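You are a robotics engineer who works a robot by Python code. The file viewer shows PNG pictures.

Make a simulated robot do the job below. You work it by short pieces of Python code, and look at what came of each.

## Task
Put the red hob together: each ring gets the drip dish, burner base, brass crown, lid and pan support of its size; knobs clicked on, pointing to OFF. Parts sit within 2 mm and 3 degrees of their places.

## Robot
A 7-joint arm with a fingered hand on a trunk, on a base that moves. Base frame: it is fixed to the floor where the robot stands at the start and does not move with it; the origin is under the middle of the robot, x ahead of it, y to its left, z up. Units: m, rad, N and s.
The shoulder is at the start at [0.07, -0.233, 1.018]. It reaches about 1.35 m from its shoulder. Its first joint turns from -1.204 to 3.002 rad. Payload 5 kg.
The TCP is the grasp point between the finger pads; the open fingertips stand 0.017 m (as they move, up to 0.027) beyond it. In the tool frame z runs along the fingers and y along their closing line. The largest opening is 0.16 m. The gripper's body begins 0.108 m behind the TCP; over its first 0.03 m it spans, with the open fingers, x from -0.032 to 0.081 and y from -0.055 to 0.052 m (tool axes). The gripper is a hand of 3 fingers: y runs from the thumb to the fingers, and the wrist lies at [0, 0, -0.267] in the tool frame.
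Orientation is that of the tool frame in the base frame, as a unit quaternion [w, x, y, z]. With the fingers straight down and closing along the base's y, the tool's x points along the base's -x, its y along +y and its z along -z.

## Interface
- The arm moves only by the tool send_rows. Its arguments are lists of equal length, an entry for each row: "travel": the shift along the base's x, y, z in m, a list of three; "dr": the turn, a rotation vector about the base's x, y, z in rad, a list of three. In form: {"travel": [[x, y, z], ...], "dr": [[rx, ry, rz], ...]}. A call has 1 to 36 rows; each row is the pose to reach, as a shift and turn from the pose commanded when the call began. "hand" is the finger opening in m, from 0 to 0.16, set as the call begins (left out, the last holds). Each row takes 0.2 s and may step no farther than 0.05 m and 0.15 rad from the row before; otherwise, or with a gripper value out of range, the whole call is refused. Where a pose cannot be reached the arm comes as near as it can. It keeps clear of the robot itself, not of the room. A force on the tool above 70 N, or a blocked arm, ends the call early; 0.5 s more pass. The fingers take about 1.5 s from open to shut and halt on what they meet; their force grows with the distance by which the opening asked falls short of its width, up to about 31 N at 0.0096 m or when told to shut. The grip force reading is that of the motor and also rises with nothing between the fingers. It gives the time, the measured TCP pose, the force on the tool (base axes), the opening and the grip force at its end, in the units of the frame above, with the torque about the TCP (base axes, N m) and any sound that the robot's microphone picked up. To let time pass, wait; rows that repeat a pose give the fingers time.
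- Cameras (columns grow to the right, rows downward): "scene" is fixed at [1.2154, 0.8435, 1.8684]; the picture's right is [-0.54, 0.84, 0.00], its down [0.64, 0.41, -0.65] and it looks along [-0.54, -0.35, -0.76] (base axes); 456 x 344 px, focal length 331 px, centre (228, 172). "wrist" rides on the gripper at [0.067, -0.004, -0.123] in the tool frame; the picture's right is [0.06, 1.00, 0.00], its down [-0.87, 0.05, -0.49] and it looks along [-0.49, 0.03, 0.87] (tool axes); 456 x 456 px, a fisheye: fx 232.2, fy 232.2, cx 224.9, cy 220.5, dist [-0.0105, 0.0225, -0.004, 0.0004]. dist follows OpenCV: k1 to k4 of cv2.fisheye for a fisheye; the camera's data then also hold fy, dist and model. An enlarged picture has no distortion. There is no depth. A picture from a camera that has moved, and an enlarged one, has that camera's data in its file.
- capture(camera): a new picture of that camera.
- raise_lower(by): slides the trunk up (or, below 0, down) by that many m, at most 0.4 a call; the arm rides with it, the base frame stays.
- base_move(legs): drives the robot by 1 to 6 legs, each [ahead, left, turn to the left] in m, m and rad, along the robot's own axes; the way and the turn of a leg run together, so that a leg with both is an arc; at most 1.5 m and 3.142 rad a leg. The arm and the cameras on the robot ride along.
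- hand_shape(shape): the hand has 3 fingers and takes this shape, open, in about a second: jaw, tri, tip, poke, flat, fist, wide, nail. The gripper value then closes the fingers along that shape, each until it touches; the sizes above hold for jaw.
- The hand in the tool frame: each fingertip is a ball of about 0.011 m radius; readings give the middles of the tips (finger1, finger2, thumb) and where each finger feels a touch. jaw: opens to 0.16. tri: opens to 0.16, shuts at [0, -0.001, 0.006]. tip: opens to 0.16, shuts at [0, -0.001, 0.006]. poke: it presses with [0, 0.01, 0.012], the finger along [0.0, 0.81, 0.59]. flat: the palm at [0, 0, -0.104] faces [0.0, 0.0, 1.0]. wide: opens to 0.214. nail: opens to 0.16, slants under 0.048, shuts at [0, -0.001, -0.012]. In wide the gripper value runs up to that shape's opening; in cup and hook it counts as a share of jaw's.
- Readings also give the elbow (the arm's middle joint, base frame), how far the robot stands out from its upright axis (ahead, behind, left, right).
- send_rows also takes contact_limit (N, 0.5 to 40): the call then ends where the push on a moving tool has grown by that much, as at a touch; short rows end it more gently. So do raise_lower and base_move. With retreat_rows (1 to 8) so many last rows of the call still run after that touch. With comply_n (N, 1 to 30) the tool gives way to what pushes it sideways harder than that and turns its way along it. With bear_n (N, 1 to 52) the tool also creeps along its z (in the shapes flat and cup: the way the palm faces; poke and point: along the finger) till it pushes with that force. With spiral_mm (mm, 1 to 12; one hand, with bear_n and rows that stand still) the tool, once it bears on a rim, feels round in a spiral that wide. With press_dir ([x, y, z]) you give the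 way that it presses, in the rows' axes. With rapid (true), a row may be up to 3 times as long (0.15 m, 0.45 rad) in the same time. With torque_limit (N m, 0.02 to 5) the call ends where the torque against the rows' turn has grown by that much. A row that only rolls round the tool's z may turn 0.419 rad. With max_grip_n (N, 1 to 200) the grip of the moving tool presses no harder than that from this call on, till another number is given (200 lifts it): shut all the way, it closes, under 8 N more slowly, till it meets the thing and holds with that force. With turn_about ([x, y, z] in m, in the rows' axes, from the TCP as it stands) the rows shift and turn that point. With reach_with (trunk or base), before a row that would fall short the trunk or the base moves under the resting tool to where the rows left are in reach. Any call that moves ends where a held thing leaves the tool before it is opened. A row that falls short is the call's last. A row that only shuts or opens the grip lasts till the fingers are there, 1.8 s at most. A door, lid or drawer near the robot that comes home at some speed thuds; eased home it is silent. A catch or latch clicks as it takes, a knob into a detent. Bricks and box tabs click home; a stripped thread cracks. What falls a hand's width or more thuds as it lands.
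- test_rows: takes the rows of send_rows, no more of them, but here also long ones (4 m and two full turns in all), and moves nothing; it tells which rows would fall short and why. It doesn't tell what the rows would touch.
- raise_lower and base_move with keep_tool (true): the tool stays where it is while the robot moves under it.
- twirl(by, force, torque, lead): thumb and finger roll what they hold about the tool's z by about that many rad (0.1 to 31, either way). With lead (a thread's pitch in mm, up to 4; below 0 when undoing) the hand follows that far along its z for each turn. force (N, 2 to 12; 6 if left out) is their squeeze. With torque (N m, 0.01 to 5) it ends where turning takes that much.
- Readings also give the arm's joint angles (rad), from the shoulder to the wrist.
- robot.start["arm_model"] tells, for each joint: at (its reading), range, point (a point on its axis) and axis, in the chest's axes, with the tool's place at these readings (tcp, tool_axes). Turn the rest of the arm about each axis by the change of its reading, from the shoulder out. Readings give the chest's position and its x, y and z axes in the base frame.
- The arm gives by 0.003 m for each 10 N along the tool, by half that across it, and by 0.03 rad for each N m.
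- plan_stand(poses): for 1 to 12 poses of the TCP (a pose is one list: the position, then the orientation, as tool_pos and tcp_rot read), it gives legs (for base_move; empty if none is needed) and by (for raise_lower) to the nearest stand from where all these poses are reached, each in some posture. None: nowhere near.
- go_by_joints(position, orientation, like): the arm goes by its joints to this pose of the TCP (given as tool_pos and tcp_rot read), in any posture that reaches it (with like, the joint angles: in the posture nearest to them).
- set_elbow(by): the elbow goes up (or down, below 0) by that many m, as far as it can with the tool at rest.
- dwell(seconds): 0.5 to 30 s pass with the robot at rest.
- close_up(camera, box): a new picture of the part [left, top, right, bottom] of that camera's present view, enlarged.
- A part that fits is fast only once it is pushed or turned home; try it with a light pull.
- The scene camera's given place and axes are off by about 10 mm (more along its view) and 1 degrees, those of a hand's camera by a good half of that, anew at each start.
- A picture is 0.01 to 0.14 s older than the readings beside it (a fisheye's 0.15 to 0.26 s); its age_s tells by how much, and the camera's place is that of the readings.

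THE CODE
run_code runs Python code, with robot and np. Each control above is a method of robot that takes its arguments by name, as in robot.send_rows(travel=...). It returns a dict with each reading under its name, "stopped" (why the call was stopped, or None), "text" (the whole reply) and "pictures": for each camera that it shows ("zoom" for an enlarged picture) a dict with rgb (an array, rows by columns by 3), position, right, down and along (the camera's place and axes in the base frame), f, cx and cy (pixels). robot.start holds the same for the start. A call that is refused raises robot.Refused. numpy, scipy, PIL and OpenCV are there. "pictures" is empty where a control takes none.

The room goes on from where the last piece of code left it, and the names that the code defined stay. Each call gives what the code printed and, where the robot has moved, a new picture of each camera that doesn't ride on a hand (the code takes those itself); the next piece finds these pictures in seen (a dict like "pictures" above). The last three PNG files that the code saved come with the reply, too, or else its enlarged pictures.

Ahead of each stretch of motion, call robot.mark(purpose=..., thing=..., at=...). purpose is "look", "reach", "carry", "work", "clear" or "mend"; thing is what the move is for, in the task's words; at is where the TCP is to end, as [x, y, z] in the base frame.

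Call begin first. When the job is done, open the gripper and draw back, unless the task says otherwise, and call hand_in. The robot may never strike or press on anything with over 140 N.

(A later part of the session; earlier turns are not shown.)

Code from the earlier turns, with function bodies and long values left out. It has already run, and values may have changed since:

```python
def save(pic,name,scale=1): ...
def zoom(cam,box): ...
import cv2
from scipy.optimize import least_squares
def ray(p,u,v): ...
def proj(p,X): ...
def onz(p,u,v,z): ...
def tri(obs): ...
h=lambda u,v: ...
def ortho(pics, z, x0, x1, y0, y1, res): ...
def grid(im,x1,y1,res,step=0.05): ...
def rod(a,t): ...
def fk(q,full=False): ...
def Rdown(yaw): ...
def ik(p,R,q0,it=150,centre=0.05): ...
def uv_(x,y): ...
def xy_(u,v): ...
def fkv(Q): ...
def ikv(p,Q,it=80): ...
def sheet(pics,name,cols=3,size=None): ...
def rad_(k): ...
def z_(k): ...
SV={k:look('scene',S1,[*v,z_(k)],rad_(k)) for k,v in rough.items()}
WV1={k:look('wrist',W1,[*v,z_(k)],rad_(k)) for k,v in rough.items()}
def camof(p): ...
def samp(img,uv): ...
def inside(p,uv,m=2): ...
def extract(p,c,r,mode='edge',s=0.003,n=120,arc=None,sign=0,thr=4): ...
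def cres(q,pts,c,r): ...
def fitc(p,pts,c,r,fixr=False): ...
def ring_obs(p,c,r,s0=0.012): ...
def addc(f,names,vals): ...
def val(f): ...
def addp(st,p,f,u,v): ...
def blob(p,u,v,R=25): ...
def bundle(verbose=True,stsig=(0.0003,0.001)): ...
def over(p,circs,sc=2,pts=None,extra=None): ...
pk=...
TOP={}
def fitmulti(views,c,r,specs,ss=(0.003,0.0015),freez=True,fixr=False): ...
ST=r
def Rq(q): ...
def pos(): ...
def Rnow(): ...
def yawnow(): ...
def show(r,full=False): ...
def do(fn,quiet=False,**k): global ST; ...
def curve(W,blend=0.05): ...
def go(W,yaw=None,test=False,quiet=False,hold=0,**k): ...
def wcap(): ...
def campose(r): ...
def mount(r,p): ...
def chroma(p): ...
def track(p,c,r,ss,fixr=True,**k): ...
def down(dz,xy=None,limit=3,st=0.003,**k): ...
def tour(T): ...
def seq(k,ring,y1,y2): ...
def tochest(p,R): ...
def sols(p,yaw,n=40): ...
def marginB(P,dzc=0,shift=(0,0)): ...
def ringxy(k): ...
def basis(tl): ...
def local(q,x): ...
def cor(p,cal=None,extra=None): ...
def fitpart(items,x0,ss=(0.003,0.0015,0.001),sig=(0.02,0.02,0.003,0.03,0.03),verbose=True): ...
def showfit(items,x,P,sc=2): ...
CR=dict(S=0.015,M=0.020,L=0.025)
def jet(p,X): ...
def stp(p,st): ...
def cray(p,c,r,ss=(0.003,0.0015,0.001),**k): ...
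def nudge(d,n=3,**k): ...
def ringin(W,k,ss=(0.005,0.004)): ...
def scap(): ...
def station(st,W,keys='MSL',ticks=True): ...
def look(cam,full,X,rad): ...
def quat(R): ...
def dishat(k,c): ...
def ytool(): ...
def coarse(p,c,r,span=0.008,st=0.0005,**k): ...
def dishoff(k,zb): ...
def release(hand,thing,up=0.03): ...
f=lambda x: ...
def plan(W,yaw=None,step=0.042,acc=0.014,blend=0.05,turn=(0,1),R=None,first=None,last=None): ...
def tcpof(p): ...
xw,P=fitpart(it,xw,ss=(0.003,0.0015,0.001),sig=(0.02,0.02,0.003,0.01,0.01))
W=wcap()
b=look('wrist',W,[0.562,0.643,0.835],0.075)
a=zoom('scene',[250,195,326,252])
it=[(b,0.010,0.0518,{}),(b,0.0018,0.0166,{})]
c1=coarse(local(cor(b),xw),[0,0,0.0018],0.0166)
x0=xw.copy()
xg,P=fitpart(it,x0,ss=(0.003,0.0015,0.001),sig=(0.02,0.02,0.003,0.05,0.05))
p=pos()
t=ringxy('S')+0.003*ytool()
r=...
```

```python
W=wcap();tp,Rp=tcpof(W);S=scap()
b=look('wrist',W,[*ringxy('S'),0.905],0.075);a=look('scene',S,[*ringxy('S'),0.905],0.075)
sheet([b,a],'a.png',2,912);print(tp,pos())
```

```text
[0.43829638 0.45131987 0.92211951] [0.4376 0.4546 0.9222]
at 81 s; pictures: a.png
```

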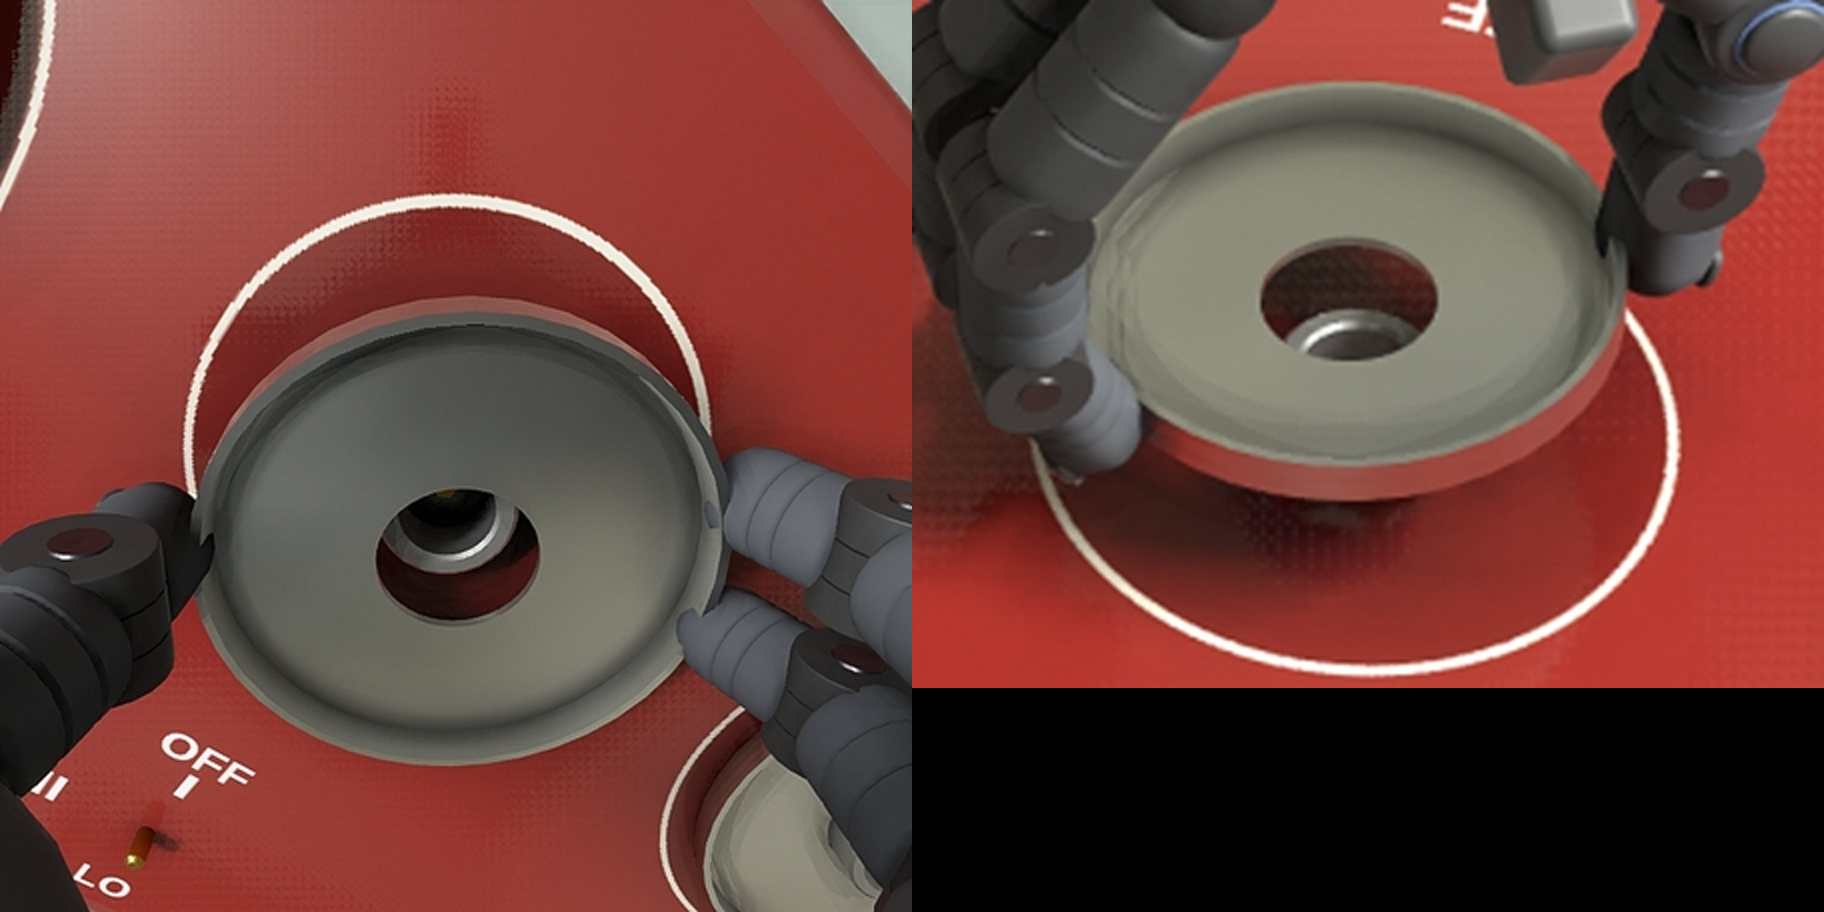

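```python
def shifted(p,dt):
    q=dict(cor(p));q['position']=q['position']+dt;q['fixed']=True;return q
def localize(W,k,pic=None):
    """shift of the wrist camera that makes the printed ring k fall on its known place"""
    v=val('ring'+k);p=pic or look('wrist',W,v[:3],v[3]+0.012);dt=np.zeros(3)
    for s in(0.009,0.005,0.004):
        pts=extract(shifted(p,dt),v[:3],v[3],'ridge',s,n=240)
        f=lambda d:np.r_[cres(shifted(p,d),pts,v[:3],v[3]),d/0.003*1.0]
        so=least_squares(f,dt,loss='cauchy',f_scale=0.5,x_scale=1e-3);dt=so.x
    e=np.abs(so.fun[:-3]);print('loc',k,(dt*1e3).round(1),'n',(e<0.7).sum(),'med',np.median(e).round(2));return dt,p,pts[e<0.7]
dt,_,rp=localize(W,'S',b);qb=shifted(b,dt)
X,e=tri([(cor(a),218.5,149.5),(qb,229,278.5)]);print(X,e)
it=[(a,0.010,0.0518,{}),(a,0.0018,0.0166,{}),(qb,0.010,0.0518,{}),(qb,0.0018,0.0166,{})]
pa=np.array([[300,108],[430,82],[600,125],[710,270],[640,400],[440,465],[260,412]])/2
pb=np.array([[230,450],[330,350],[470,312],[630,365],[710,465],[600,733],[450,766],[280,712]])/2
f=lambda x:np.r_[cres(local(cor(a),x),pa,[0,0,0.01],0.0518),cres(local(qb,x),pb,[0,0,0.01],0.0518),(proj(cor(a),x[:3]+0.0018*basis(x[3:])[2])-[218.5,149.5]),(proj(qb,x[:3]+0.0018*basis(x[3:])[2])-[229,278.5])]
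so=least_squares(f,[*X,-0.05,-0.05],x_scale=[1e-3]*3+[1e-2]*2);print(so.x,np.abs(so.fun).round(1))
xg,P=fitpart(it,so.x,ss=(0.001,0.0007));sheet(showfit(it,xg,P),'a.png',2)
print('in tool',Rp.T@(xg[:3]-tp-dt),'cup',ringxy('S'))
```

```text
loc S [0.  1.5 0. ] n 114 med 0.08
[0.43562436 0.45310118 0.91332526] [0.0006 0.0006]
[ 0.43408235  0.4514065   0.90915922 -0.04888089 -0.0694137 ] [0.7 1.2 0.2 1.4 2.8 0.4 2.1 3.9 0.7 3.8 0.2 3.  0.9 0.2 0.  1.3 0.7 0.  3.8]
fit [0.435  0.4526 0.911 ] tilt deg [-1.1 -5.5] n [97, 119, 109, 116] med [0.33, 0.57, 0.41, 0.27]
in tool [-0.00235135 -0.00223139  0.01121575] cup [0.43506636 0.45571598]
at 81 s; pictures: a.png
```

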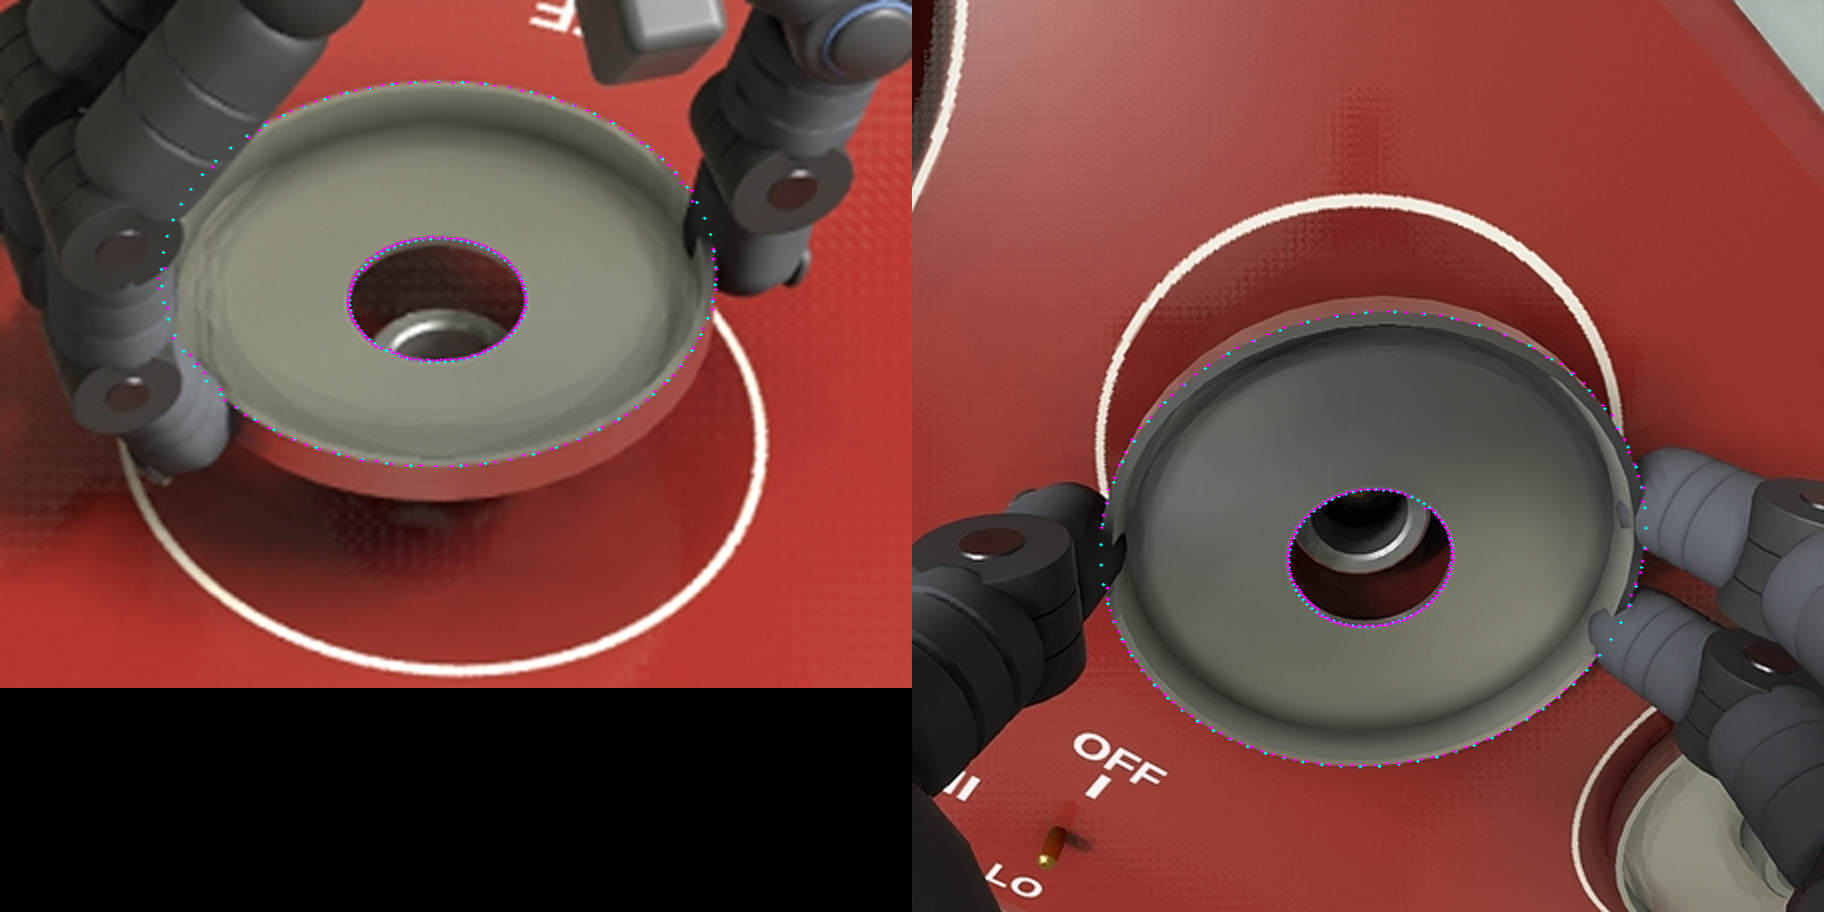

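```python
def nudge(d,n=3,hold=2,**k):
    d=np.array(d,float);f=np.arange(1,n+1)/n;f=np.r_[0.5*f+0.5*f*f*(3-2*f),np.ones(hold)]
    return do('send_rows',travel=np.outer(f,d).round(5).tolist(),dr=[[0,0,0]]*len(f),**k)
dd=np.r_[ringxy('S')-xg[:2],-0.011]
r=nudge(dd,hold=1)
W=wcap();S=scap();b=look('wrist',W,[*ringxy('S'),0.895],0.07);a=look('scene',S,[*ringxy('S'),0.895],0.07)
dt,_,rp=localize(W,'S',b);qb=shifted(b,dt)
it=[(a,0.010,0.0518,{}),(a,0.0018,0.0166,{}),(qb,0.010,0.0518,{}),(qb,0.0018,0.0166,{})]
x0=xg.copy();x0[:3]+=dd
xg2,P=fitpart(it,x0,ss=(0.0015,0.001,0.0007));sheet(showfit(it,xg2,P),'a.png',2);print(ringxy('S')-xg2[:2])
```

```text
t: 82.5; tool_pos: [0.4367, 0.4573, 0.9115]; force: [-0.3, 0.8, -0.7]; torque: [0.01, 0.01, 0.0]; gripper_width: 0.093; finger_force: 14.9; fingertips: [[0.0154, 0.0547, 0.0075], [-0.015, 0.0566, 0.0072], [0.0005, -0.0606, 0.0048]]; touch: [[0.0134, 0.0467, 0.0063], [-0.0138, 0.0486, 0.0066], [-0.0018, -0.0523, 0.0053]]; joint angles: [1.676, 1.026, -2.18, 1.866, -1.054, -0.089, -2.705]; joints allow a turn about the tool's z of: [5.76, -0.349] | yaw -131.95 lean [-6.9  5.7]
loc S [1.  0.9 0.7] n 107 med 0.09
fit [0.4352 0.4571 0.9006] tilt deg [-1.1 -5.6] n [93, 120, 107, 116] med [0.39, 0.73, 0.29, 0.39]
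[-0.00011677 -0.00135115]
at 83 s; pictures: scene, a.png
```

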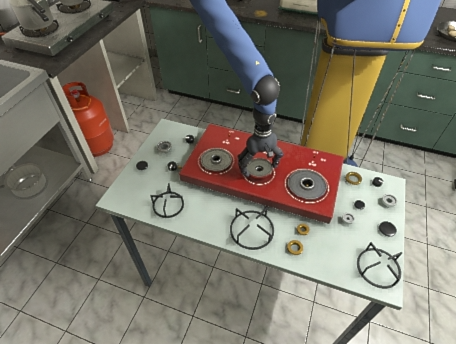

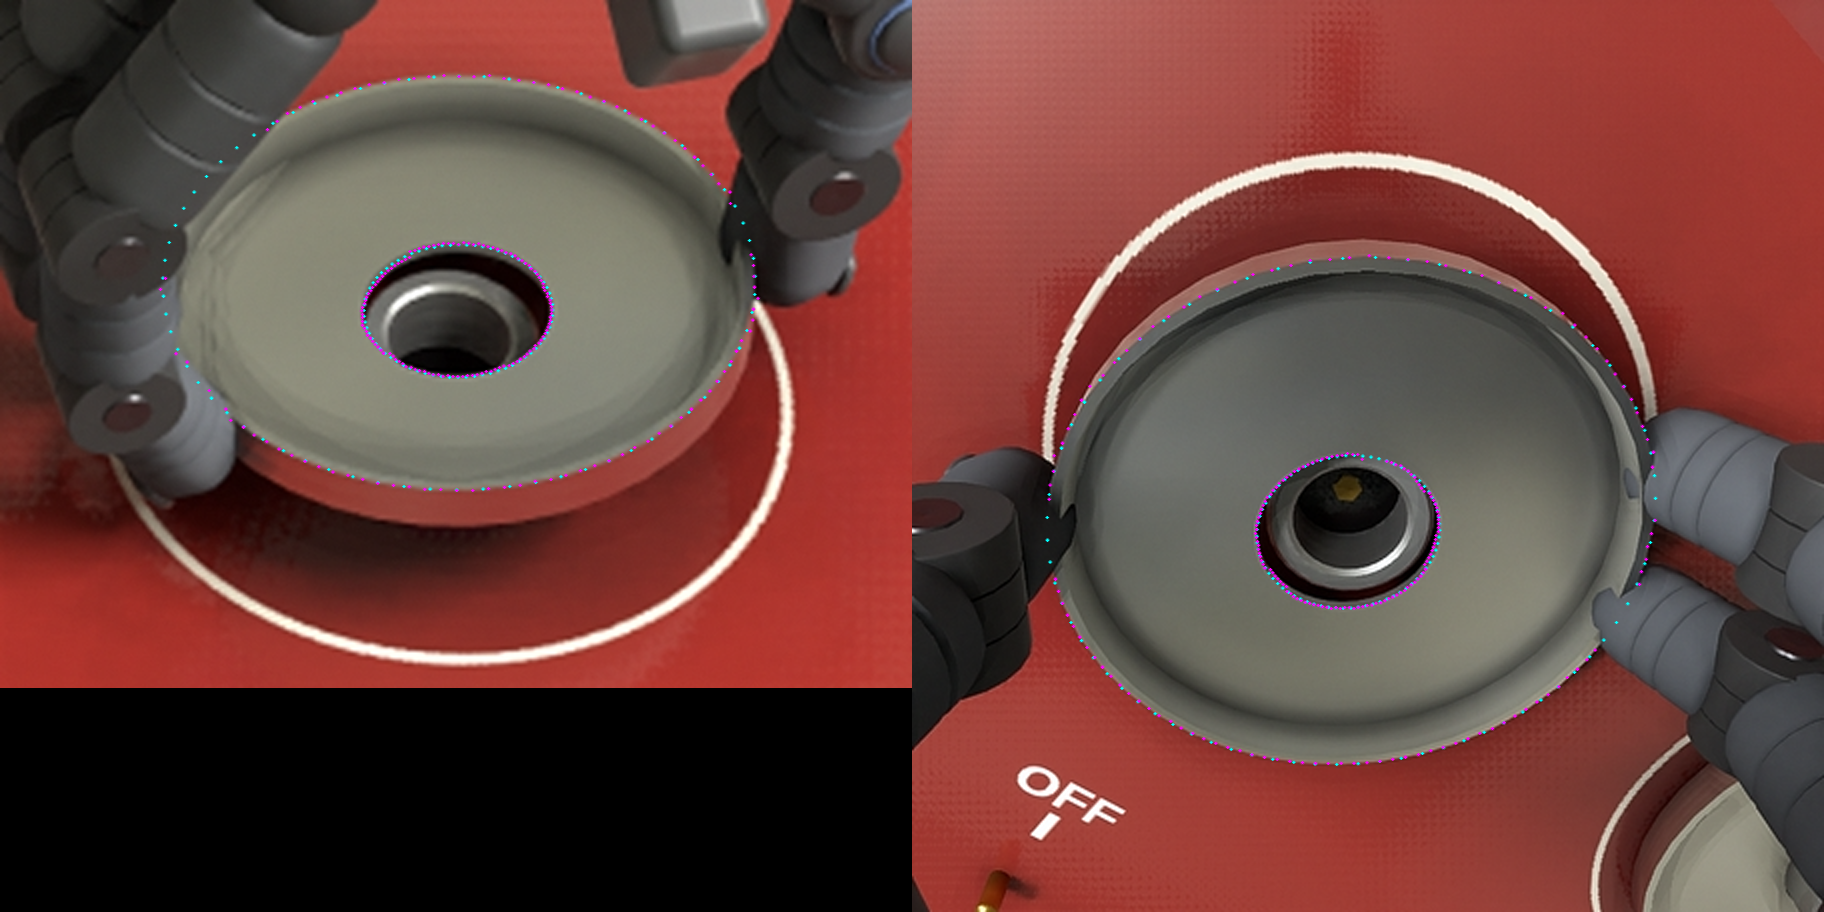

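```python
r=down(0.018,pos()[:2]+[-0.0001,-0.0017],limit=4,st=0.003)
a=look('scene',scap(),[*ringxy('S'),0.89],0.07);save(a,'a.png',2)
```

```text
t: 84.3; tool_pos: [0.4376, 0.4574, 0.8986]; force: [-0.2, 1.8, 0.4]; torque: [0.0, 0.01, 0.0]; gripper_width: 0.0927; finger_force: 14.7; fingertips: [[0.0154, 0.0547, 0.0075], [-0.015, 0.0566, 0.0072], [0.0005, -0.0606, 0.0048]]; touch: [[0.0136, 0.0464, 0.0066], [-0.0134, 0.0492, 0.0062], [-0.0009, -0.0528, 0.0058]]; joint angles: [1.656, 1.025, -2.18, 1.854, -1.038, -0.099, -2.714]; joints allow a turn about the tool's z of: [5.76, -0.349]; stopped in row 6: the force on the tool changed by as much as was asked; the commanded pose now lies on the row's line, as far along as the tool got | yaw -131.95 lean [-6.9  5.7]
at 84 s; pictures: scene, a.png
```

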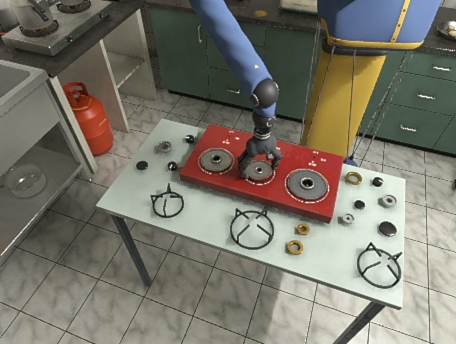

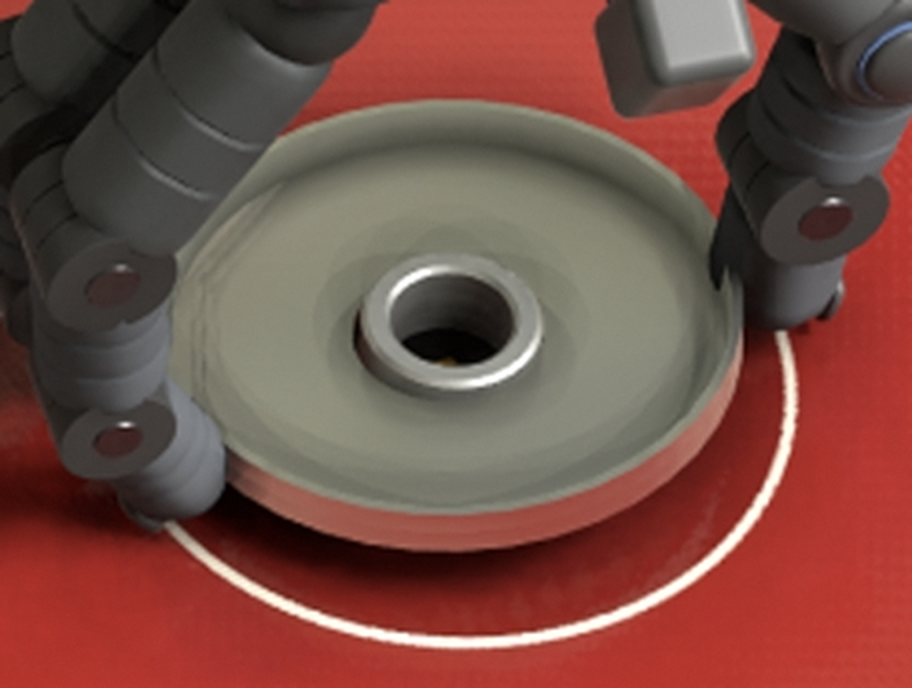

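```python
r=release(0.125,'small drip dish',up=0.035)
ims=[]
for k,R_ in(('baseS',0.022),('baseM',0.027),('baseL',0.032)):
    X,_=tri([(cor(SV[k]),*pk[k][0]),(cor(WV1[k]),*pk[k][1])]);TOP[k]=X
    V=[SV[k],WV1[k]]
    ci,ri,P,e=fitmulti(V,X,R_-0.0045,[{}]*2,ss=(0.0015,0.001,0.0007));print(k,'inner',ci.round(4),round(ri,4),round(e,2))
    co,ro,P,e=fitmulti(V,ci,R_,[dict(arc=('far',85))]*2,ss=(0.0015,0.001,0.0007),freez=False);print(k,'outer',co.round(4),round(ro,4),round(e,2))
    cb,rb,P,e=fitmulti(V,ci-[0,0,0.005],R_-0.0165,[{}]*2,ss=(0.002,0.001,0.0007));print(k,'bore',cb.round(4),round(rb,4),round(e,2))
    ims+=[over(p,[(ci,ri),(co,ro),(cb,rb),(co-[0,0,0.011],ro)],1.3) for p in V]
sheet(ims[::2]+ims[1::2],'a.png',3)
```

```text
baseS inner [0.4135 0.8247 0.8436] 0.018 0.23
baseS outer [0.4132 0.8246 0.8436] 0.0217 0.45
baseS bore [0.4134 0.8247 0.8367] 0.0063 0.16
baseM inner [0.2478 0.9258 0.8435] 0.023 0.57
baseM outer [0.2482 0.9257 0.8435] 0.027 0.59
baseM bore [0.2474 0.9261 0.8368] 0.0114 0.49
baseL inner [0.5022 0.0163 0.8403] 0.0279 0.53
baseL outer [0.5018 0.0163 0.8403] 0.0314 0.57
baseL bore [0.5043 0.0167 0.8371] 0.0164 0.18
at 87 s; pictures: scene, a.png
```

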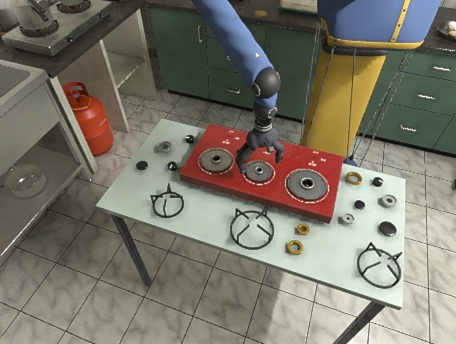

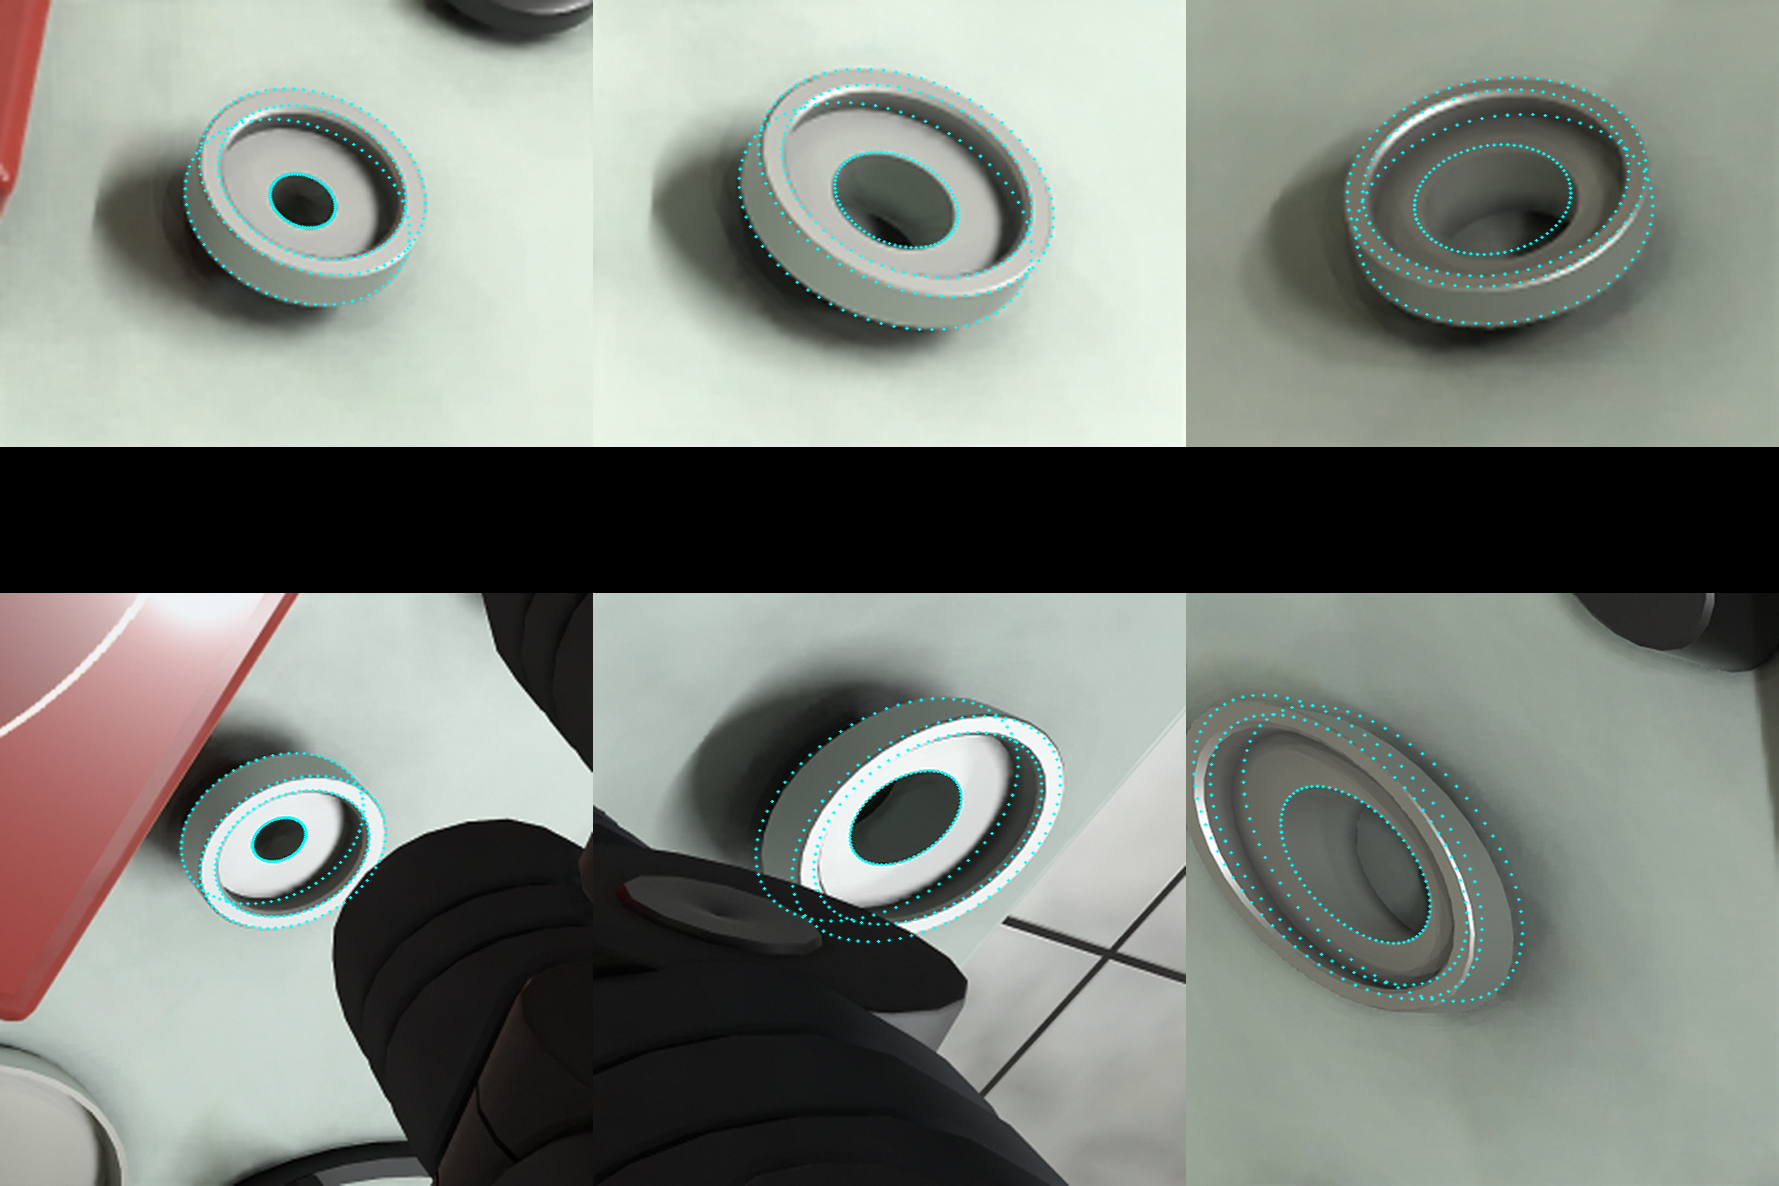

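```python
PP=dict(baseS=[0.4134,0.8247],baseM=[0.2476,0.926],baseL=[0.5043,0.0167])
c=np.array(PP['baseS']);p=pos()
robot.mark(purpose='reach',thing='small burner base',at=[*c,0.8435])
r=go([[p[0],p[1],0.955],[*c,0.955],[*c,0.872]],yaw=74,hand=0.062,blend=[0.02,0.04],last=0.005,turn=(0.02,0.86),hold=1)
S=scap();s=look('scene',S,[*ringxy('S'),0.885],0.075);o=cray(chroma(s),[*ringxy('S'),0.890],0.052,sign=-1);print(ringxy('S'))
def partat(dz,r_,c,rad=0.04,sign=1,z0=0.820,span=0.008):
    """a level circle of a part on the table: offset from the TCP, by the wrist camera"""
    W=wcap();p=look('wrist',W,[*c,z0+dz],rad);tp,Rp=tcpof(p)
    c1=coarse(p,[*c,z0+dz],r_,span=span,sign=sign);pts,c2,r2,e=track(p,c1,r_,(0.001,0.0006),fixr=False,sign=sign)
    print('part',c2.round(4),'r',round(r2,4),'n',len(pts),'med',round(e,2),'tcp(pic)',tp.round(4),'offset',((c2-tp)*1e3).round(1))
    return c2[:2]-tp[:2],over(p,[],1,pts),W
d,im,W=partat(0.0168,0.0063,c)
sheet([s,im,W],'a.png',3,600)
```

```text
t: 92.2; tool_pos: [0.4123, 0.8235, 0.8718]; force: [-0.2, 0.3, -0.6]; torque: [-0.01, 0.0, -0.02]; gripper_width: 0.0623; finger_force: 0.0; fingertips: [[0.0151, 0.0409, 0.0067], [-0.0147, 0.0429, 0.0063], [0.0002, -0.0424, 0.0048]]; joint angles: [1.436, 0.442, -1.88, 1.489, -1.192, -0.093, 0.232]; joints allow a turn about the tool's z of: [2.793, -3.491] | yaw 74.15 lean [-4.  2.]
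    96 [0.4351 0.4549 0.89  ] 0.0522 0.24
[0.43506636 0.45571598]
part [0.4149 0.8239 0.8368] r 0.0062 n 120 med 0.09 tcp(pic) [0.4119 0.8232 0.8702] offset [  3.    0.8 -33.4]
at 92 s; pictures: scene, a.png
```

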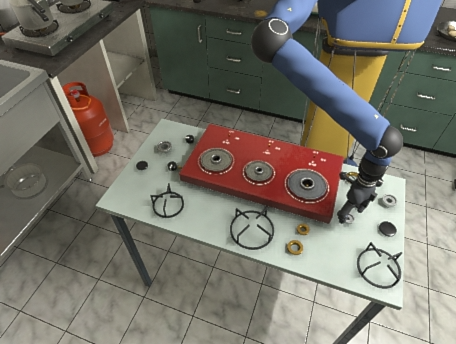

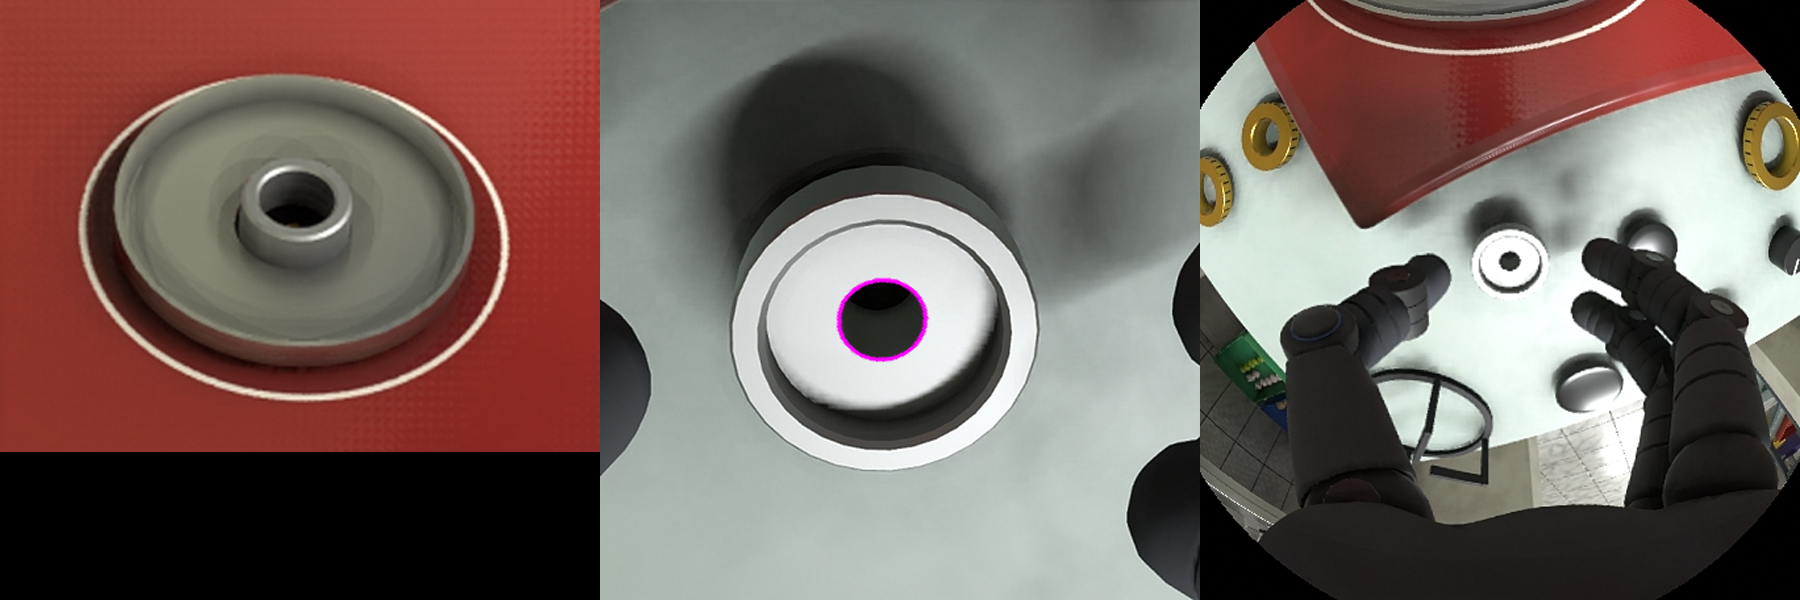

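```python
def yc(R):return ((R+.011)-np.sqrt((R+.011)**2-.015**2))/2-0.0005
def znow(W):return (pos()[2]+tcpof(W)[0][2])/2
def grab(d,R,dz,force=10,n=4):
    dd=np.r_[d-yc(R)*ytool(),dz];f=np.arange(1,n+1)/n;fz=0.5*f+0.5*f*f*(3-2*f);fx=np.minimum(1,f*2)
    do('send_rows',quiet=True,travel=np.c_[fx*dd[0],fx*dd[1],fz*dd[2]].round(5).tolist(),dr=[[0,0,0]]*n)
    print('at',pos(),ST['force'],ST.get('touch'))
    return do('send_rows',travel=[[0,0,0]]*2,dr=[[0,0,0]]*2,hand=max(0,2*R-0.022),max_grip_n=force)
r=grab(d,0.022,0.843-znow(W))
W=wcap();p=look('wrist',W,[*c,0.838],0.05);save(p,'a.png',2)
```

```text
at [0.4165 0.8246 0.8428] [0.8, -0.3, -0.4] None
t: 94.8; tool_pos: [0.4166, 0.8247, 0.8429]; force: [0.0, -1.0, 0.4]; mean force: [0.17, -0.24, -0.09]; torque: [0.01, -0.01, 0.02]; gripper_width: 0.0372; finger_force: 10.5; fingertips: [[0.0152, 0.0285, 0.0061], [-0.0152, 0.0279, 0.0059], [-0.0001, -0.0287, 0.0039]]; touch: [[0.011, 0.0208, 0.0053], [-0.01, 0.0221, 0.0057], [0.0005, -0.0202, 0.0032]]; joint angles: [1.407, 0.429, -1.888, 1.443, -1.164, -0.103, 0.201]; joints allow a turn about the tool's z of: [2.967, -3.491] | yaw 74.31 lean [-3.6  4.8]
at 95 s; pictures: scene, a.png
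```

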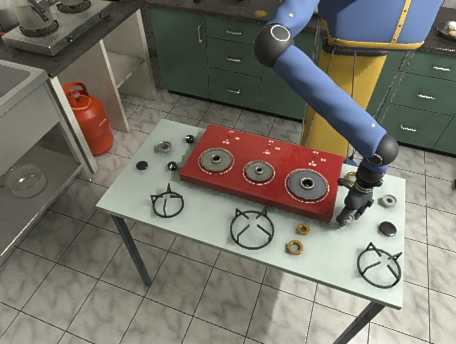

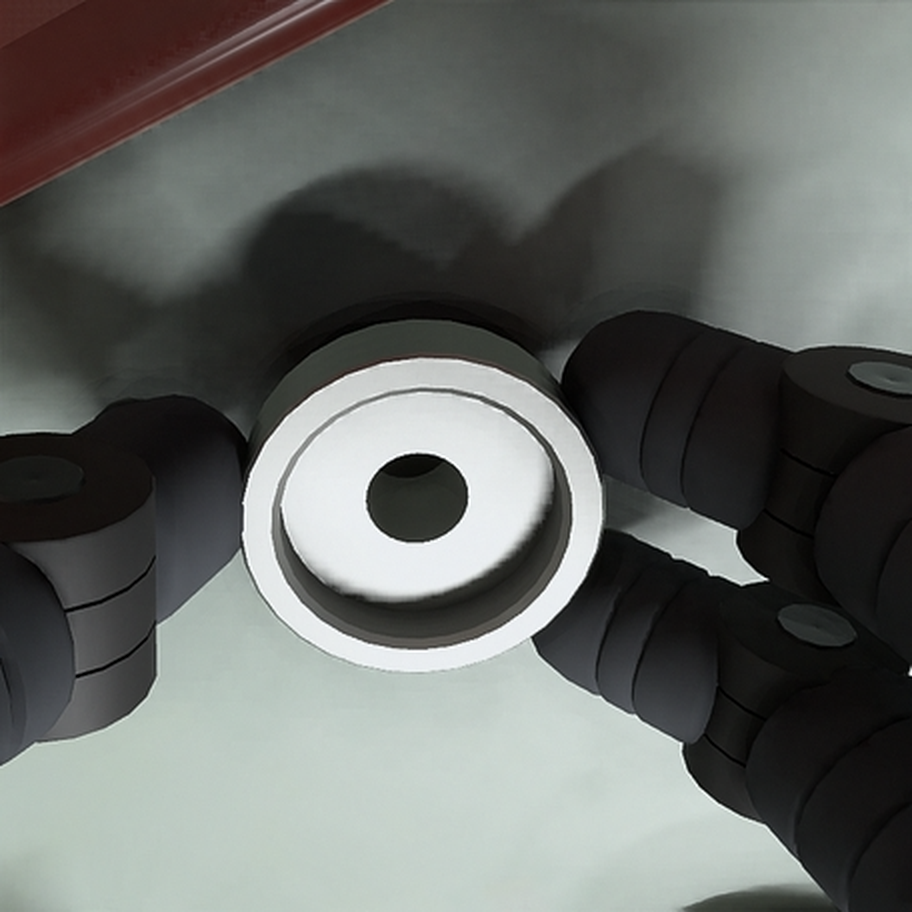

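```python
def inhand(dz,r_,c,sign=1):
    W=wcap();p=look('wrist',W,[*c,0.82+dz],r_+0.02);tp,Rp=tcpof(p)
    c1=coarse(p,[*c,0.82+dz],r_,sign=sign);pts,c2,r2,e=track(p,c1,r_,(0.001,0.0006),fixr=False,sign=sign)
    o=Rp.T@(np.r_[c2[:2],0.82]-tp);print('in hand',(o*1e3).round(1),'r',round(r2,4),len(pts),round(e,2));return o
def carry(k,o,zbottom,thing,zfinal,yaw=None,zt=0.96,step=0.036,turn=(0.15,0.85),xy=None):
    p=pos();R=Rnow() if yaw is None else Rdown(np.radians(yaw))
    t=(ringxy(k) if xy is None else np.array(xy))-(R@o)[:2]
    robot.mark(purpose='carry',thing=thing,at=[*t,zfinal+o[2]])
    return go([[p[0],p[1],zt],[*t,zt],[*t,zbottom+o[2]]],yaw=yaw,blend=[0.04,0.03],first=0.005,last=0.004,step=step,acc=0.009,turn=turn,hold=2)
oh=inhand(0.0168,0.0063,pos()[:2]);oh[2]=(oh[2]+pos()[2]-0.82)/2
r=carry('S',oh,0.9025,'small burner base',0.8835,yaw=59)
def baseitems(k,a,qb):
    R_=CR[k]+0.007;return [(qb,0.0168,R_-0.0157,dict(sign=1)),(qb,0.0235,R_-0.0003,dict(arc=('far',60))),(a,0.0168,R_-0.0157,dict(sign=1)),(a,0.0235,R_-0.0003,dict(arc=('far',70)))]
def measure(k,oh,items,rad,key=0,sig=(0.02,0.02,0.002,0.01,0.01),ss=(0.001,0.0007,0.0005)):
    W=wcap();S=scap();dt,pr,rp=localize(W,k);tp,Rp=tcpof(W);X=tp+dt+Rp@oh
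    b=look('wrist',W,X-dt+[0,0,0.012],rad);a=look('scene',S,X+[0,0,0.012],rad);qb=shifted(b,dt);it=items(k,a,qb)
    c1=coarse(qb,X+[0,0,it[key][1]],it[key][2],span=0.004,st=0.0004,sign=it[key][3].get('sign',0))
    x,P=fitpart(it,[c1[0],c1[1],X[2],0,0],ss=ss,sig=sig)
    print('predicted',X.round(4),'to ring (mm)',((ringxy(k)-x[:2])*1e3).round(1))
    sheet(showfit(it,x,P,1.5)+[over(shifted(pr,dt),[],1.5,rp)],'a.png',3)
    return x,Rp.T@(x[:3]-tp-dt)
x,oh2=measure('S',oh,baseitems,0.04);print(oh2)
```

```text
in hand [-0.2  1.1 24.1] r 0.0064 120 0.09
t: 98.9; tool_pos: [0.4363, 0.4528, 0.9267]; force: [-0.8, -0.6, -0.6]; mean force: [-0.39, 0.12, -0.68]; torque: [-0.01, -0.02, 0.03]; gripper_width: 0.0364; finger_force: 10.1; fingertips: [[0.0152, 0.0285, 0.0061], [-0.0152, 0.0279, 0.0059], [0.0001, -0.0288, 0.0057]]; touch: [[0.0115, 0.0214, 0.0055], [-0.0106, 0.0218, 0.0054], [0.0012, -0.0202, 0.0056]]; joint angles: [1.555, 1.073, -1.97, 1.871, -1.185, -0.133, 0.229]; joints allow a turn about the tool's z of: [2.793, -3.316] | yaw 58.72 lean [-2.3 -8.2]
loc S [-1.   0.  -0.5] n 133 med 0.23
fit [0.4355 0.4534 0.9042] tilt deg [0.8 0.4] n [120, 40, 120, 46] med [0.22, 0.19, 0.21, 0.28]
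predicted [0.436  0.454  0.9035] to ring (mm) [-0.4  2.3]
[0.00056399 0.00117184 0.0228559 ]
at 99 s; pictures: scene
```

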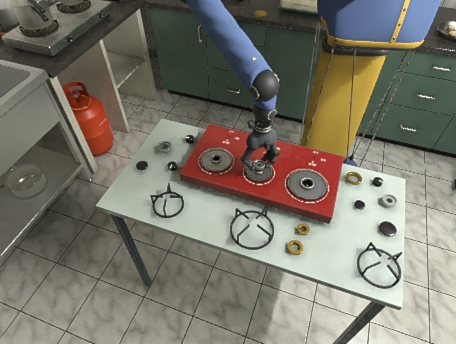

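```python
_sheet=sheet
def sheet(pics,name,cols=3,size=None):
    ims=[p['rgb'] if isinstance(p,dict) else p for p in pics]
    if size is None and max(i.shape[1] for i in ims)*cols>1800:size=1800//cols
    _sheet(ims,name,cols,size)
def approach(k,x,ztarget,gain=0.75):
    return nudge([*(gain*(ringxy(k)-x[:2])),ztarget-x[2]],hold=1,quiet=True)
r=approach('S',x,0.8975)
x,oh2=measure('S',oh2,baseitems,0.04)
```

```text
loc S [-0.5 -0.4  2.5] n 130 med 0.33
fit [0.4352 0.4565 0.898 ] tilt deg [ 0.2 -1.2] n [120, 40, 119, 44] med [0.26, 0.25, 0.27, 0.38]
predicted [0.4347 0.4553 0.8994] to ring (mm) [-0.1 -0.8]
at 100 s; pictures: scene, a.png
```

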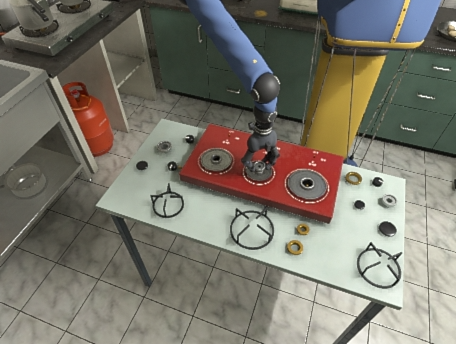

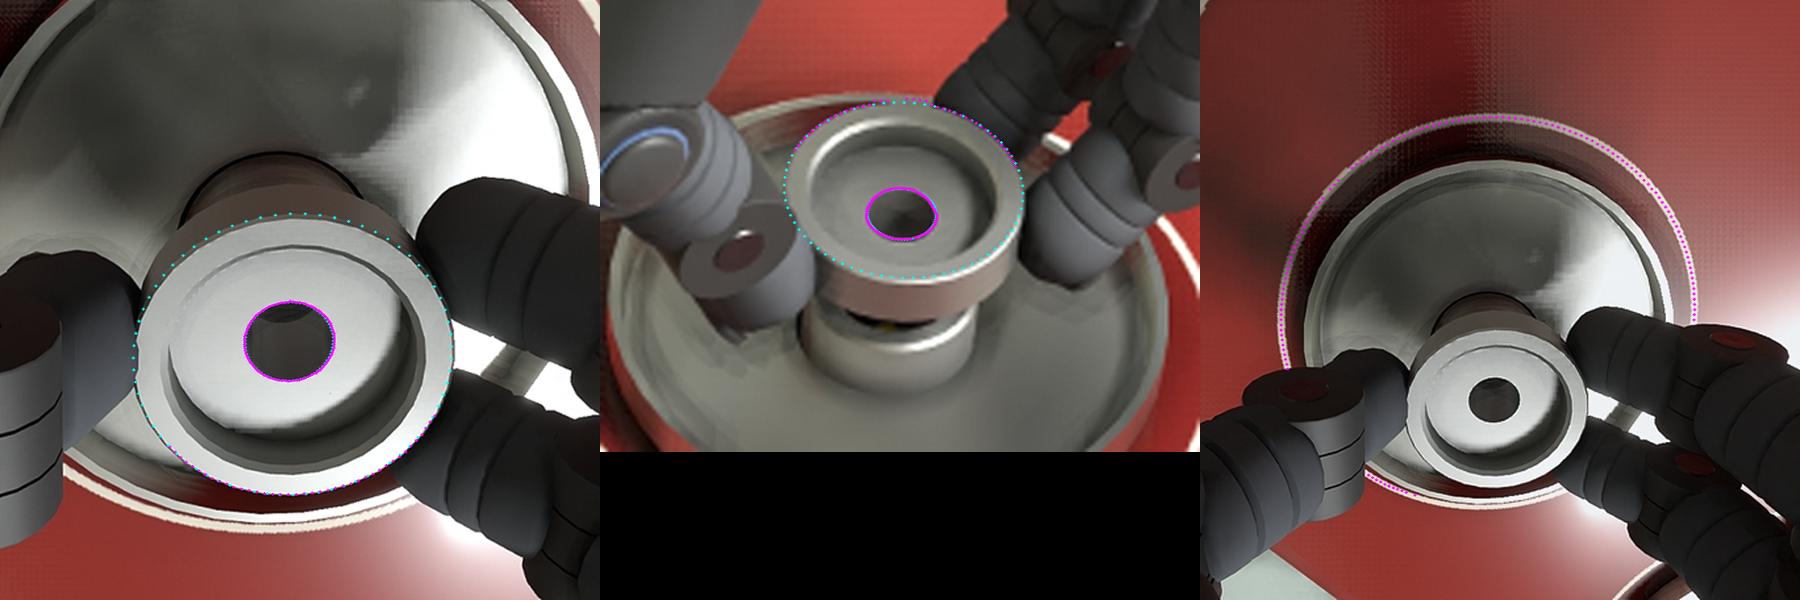

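```python
def seat(k,x,zseat,bias=(0,-0.0006),limit=4):
    z0=pos()[2];r=down(x[2]-zseat+0.003,pos()[:2]+(ringxy(k)-x[:2])+bias,limit=limit,st=0.003)
    print('sank',round(z0-pos()[2],4),'of',round(x[2]-zseat,4));return r
r=seat('S',x,0.8835)
x,oh2=measure('S',oh2,baseitems,0.04)
```

```text
t: 102.0; tool_pos: [0.437, 0.4545, 0.9043]; force: [0.7, 0.5, 1.2]; torque: [-0.01, -0.01, 0.02]; gripper_width: 0.0364; finger_force: 10.0; fingertips: [[0.0152, 0.0285, 0.0061], [-0.0152, 0.0279, 0.0059], [0.0001, -0.0288, 0.0057]]; touch: [[0.0115, 0.0194, 0.0048], [-0.0094, 0.0214, 0.0037], [0.001, -0.0201, 0.0039]]; joint angles: [1.518, 1.061, -1.972, 1.852, -1.155, -0.152, 0.218]; joints allow a turn about the tool's z of: [2.793, -3.316]; stopped in row 6: the force on the tool changed by as much as was asked; the commanded pose now lies on the row's line, as far along as the tool got | yaw 58.82 lean [-2.3 -8.2]
sank 0.0149 of 0.0145
loc S [-0.5  1.8  0.9] n 135 med 0.43
fit [0.4345 0.4563 0.8831] tilt deg [ 0.4 -2.4] n [120, 40, 120, 46] med [0.25, 0.56, 0.5, 0.5]
predicted [0.4346 0.4563 0.8811] to ring (mm) [ 0.5 -0.6]
at 102 s; pictures: scene, a.png
```

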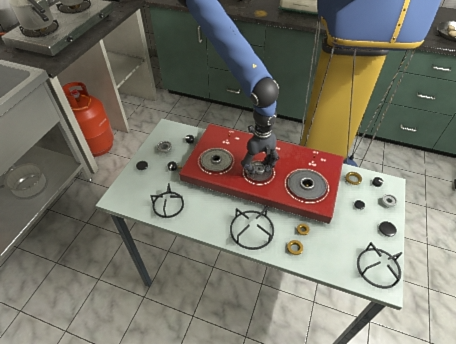

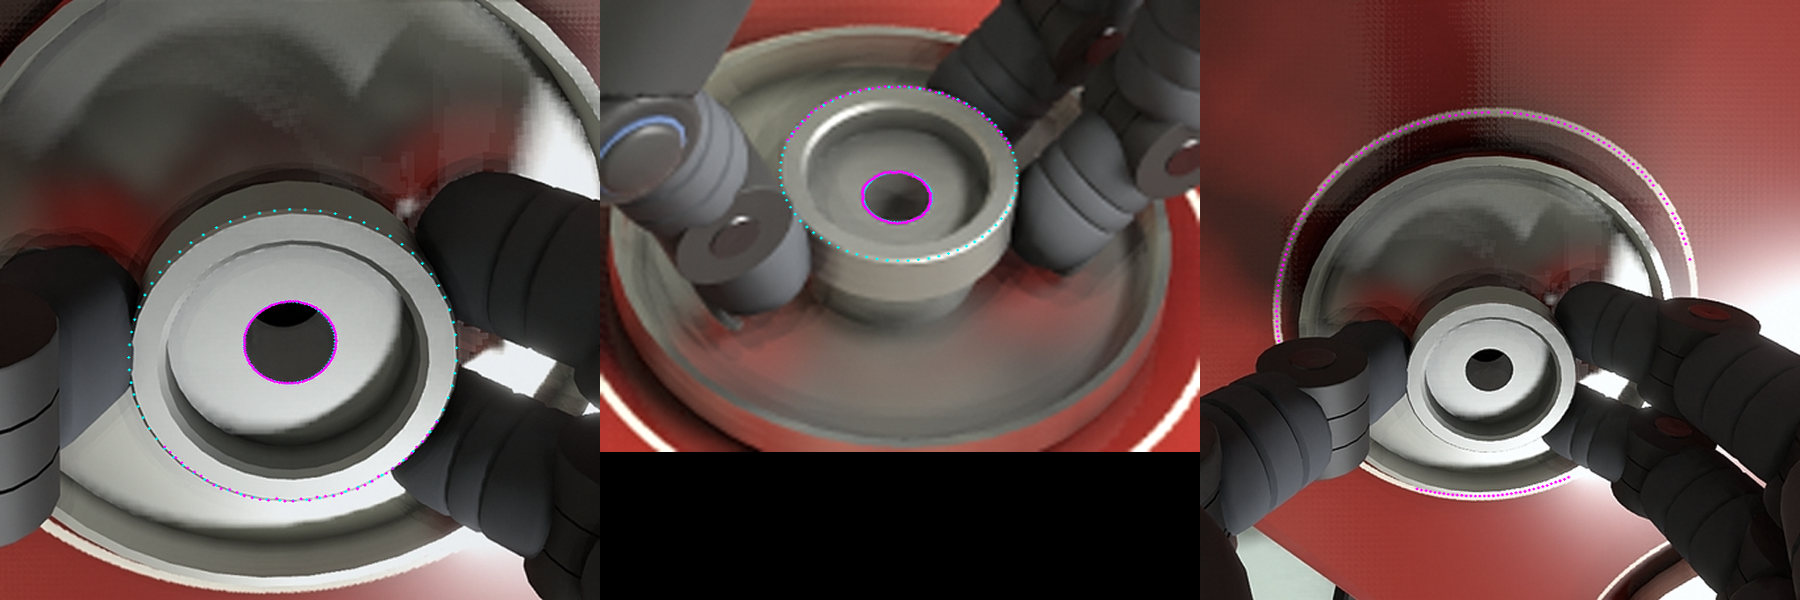

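```python
def reach(thing,c,yaw,hand,zh,zg,zt=0.96,turn=(0.02,0.86)):
    p=pos();c=np.array(c);robot.mark(purpose='reach',thing=thing,at=[*c,zg]);zt=max(zt,p[2]+0.004)
    return go([[p[0],p[1],zt],[*c,zt],[*c,zh]],yaw=yaw,hand=hand,blend=[0.02,0.04],last=0.005,turn=turn,hold=1)
r=release(0.060,'small burner base',up=0.032)
c=np.array(PP['baseM'])+[0.001,0]
r=reach('medium burner base',c,59,0.072,0.872,0.843)
d,im,W=partat(0.0168,0.0114,c)
s=look('scene',scap(),[*ringxy('S'),0.895],0.06)
sheet([s,im,W],'a.png',3,600)
```

```text
t: 108.5; tool_pos: [0.2489, 0.9258, 0.873]; force: [-0.5, 0.7, 0.1]; torque: [0.02, -0.01, 0.03]; gripper_width: 0.0713; finger_force: 0.1; fingertips: [[0.0159, 0.046, 0.0077], [-0.015, 0.0465, 0.0072], [-0.0001, -0.0484, 0.0047]]; joint angles: [1.45, 0.229, -1.93, 1.611, -1.19, -0.138, 0.824]; joints allow a turn about the tool's z of: [2.269, -4.014] | yaw 59.23 lean [-1.   1.7]
part [0.2493 0.9244 0.8368] r 0.0112 n 120 med 0.11 tcp(pic) [0.2492 0.9249 0.873 ] offset [  0.1  -0.5 -36.2]
at 108 s; pictures: scene, a.png
```

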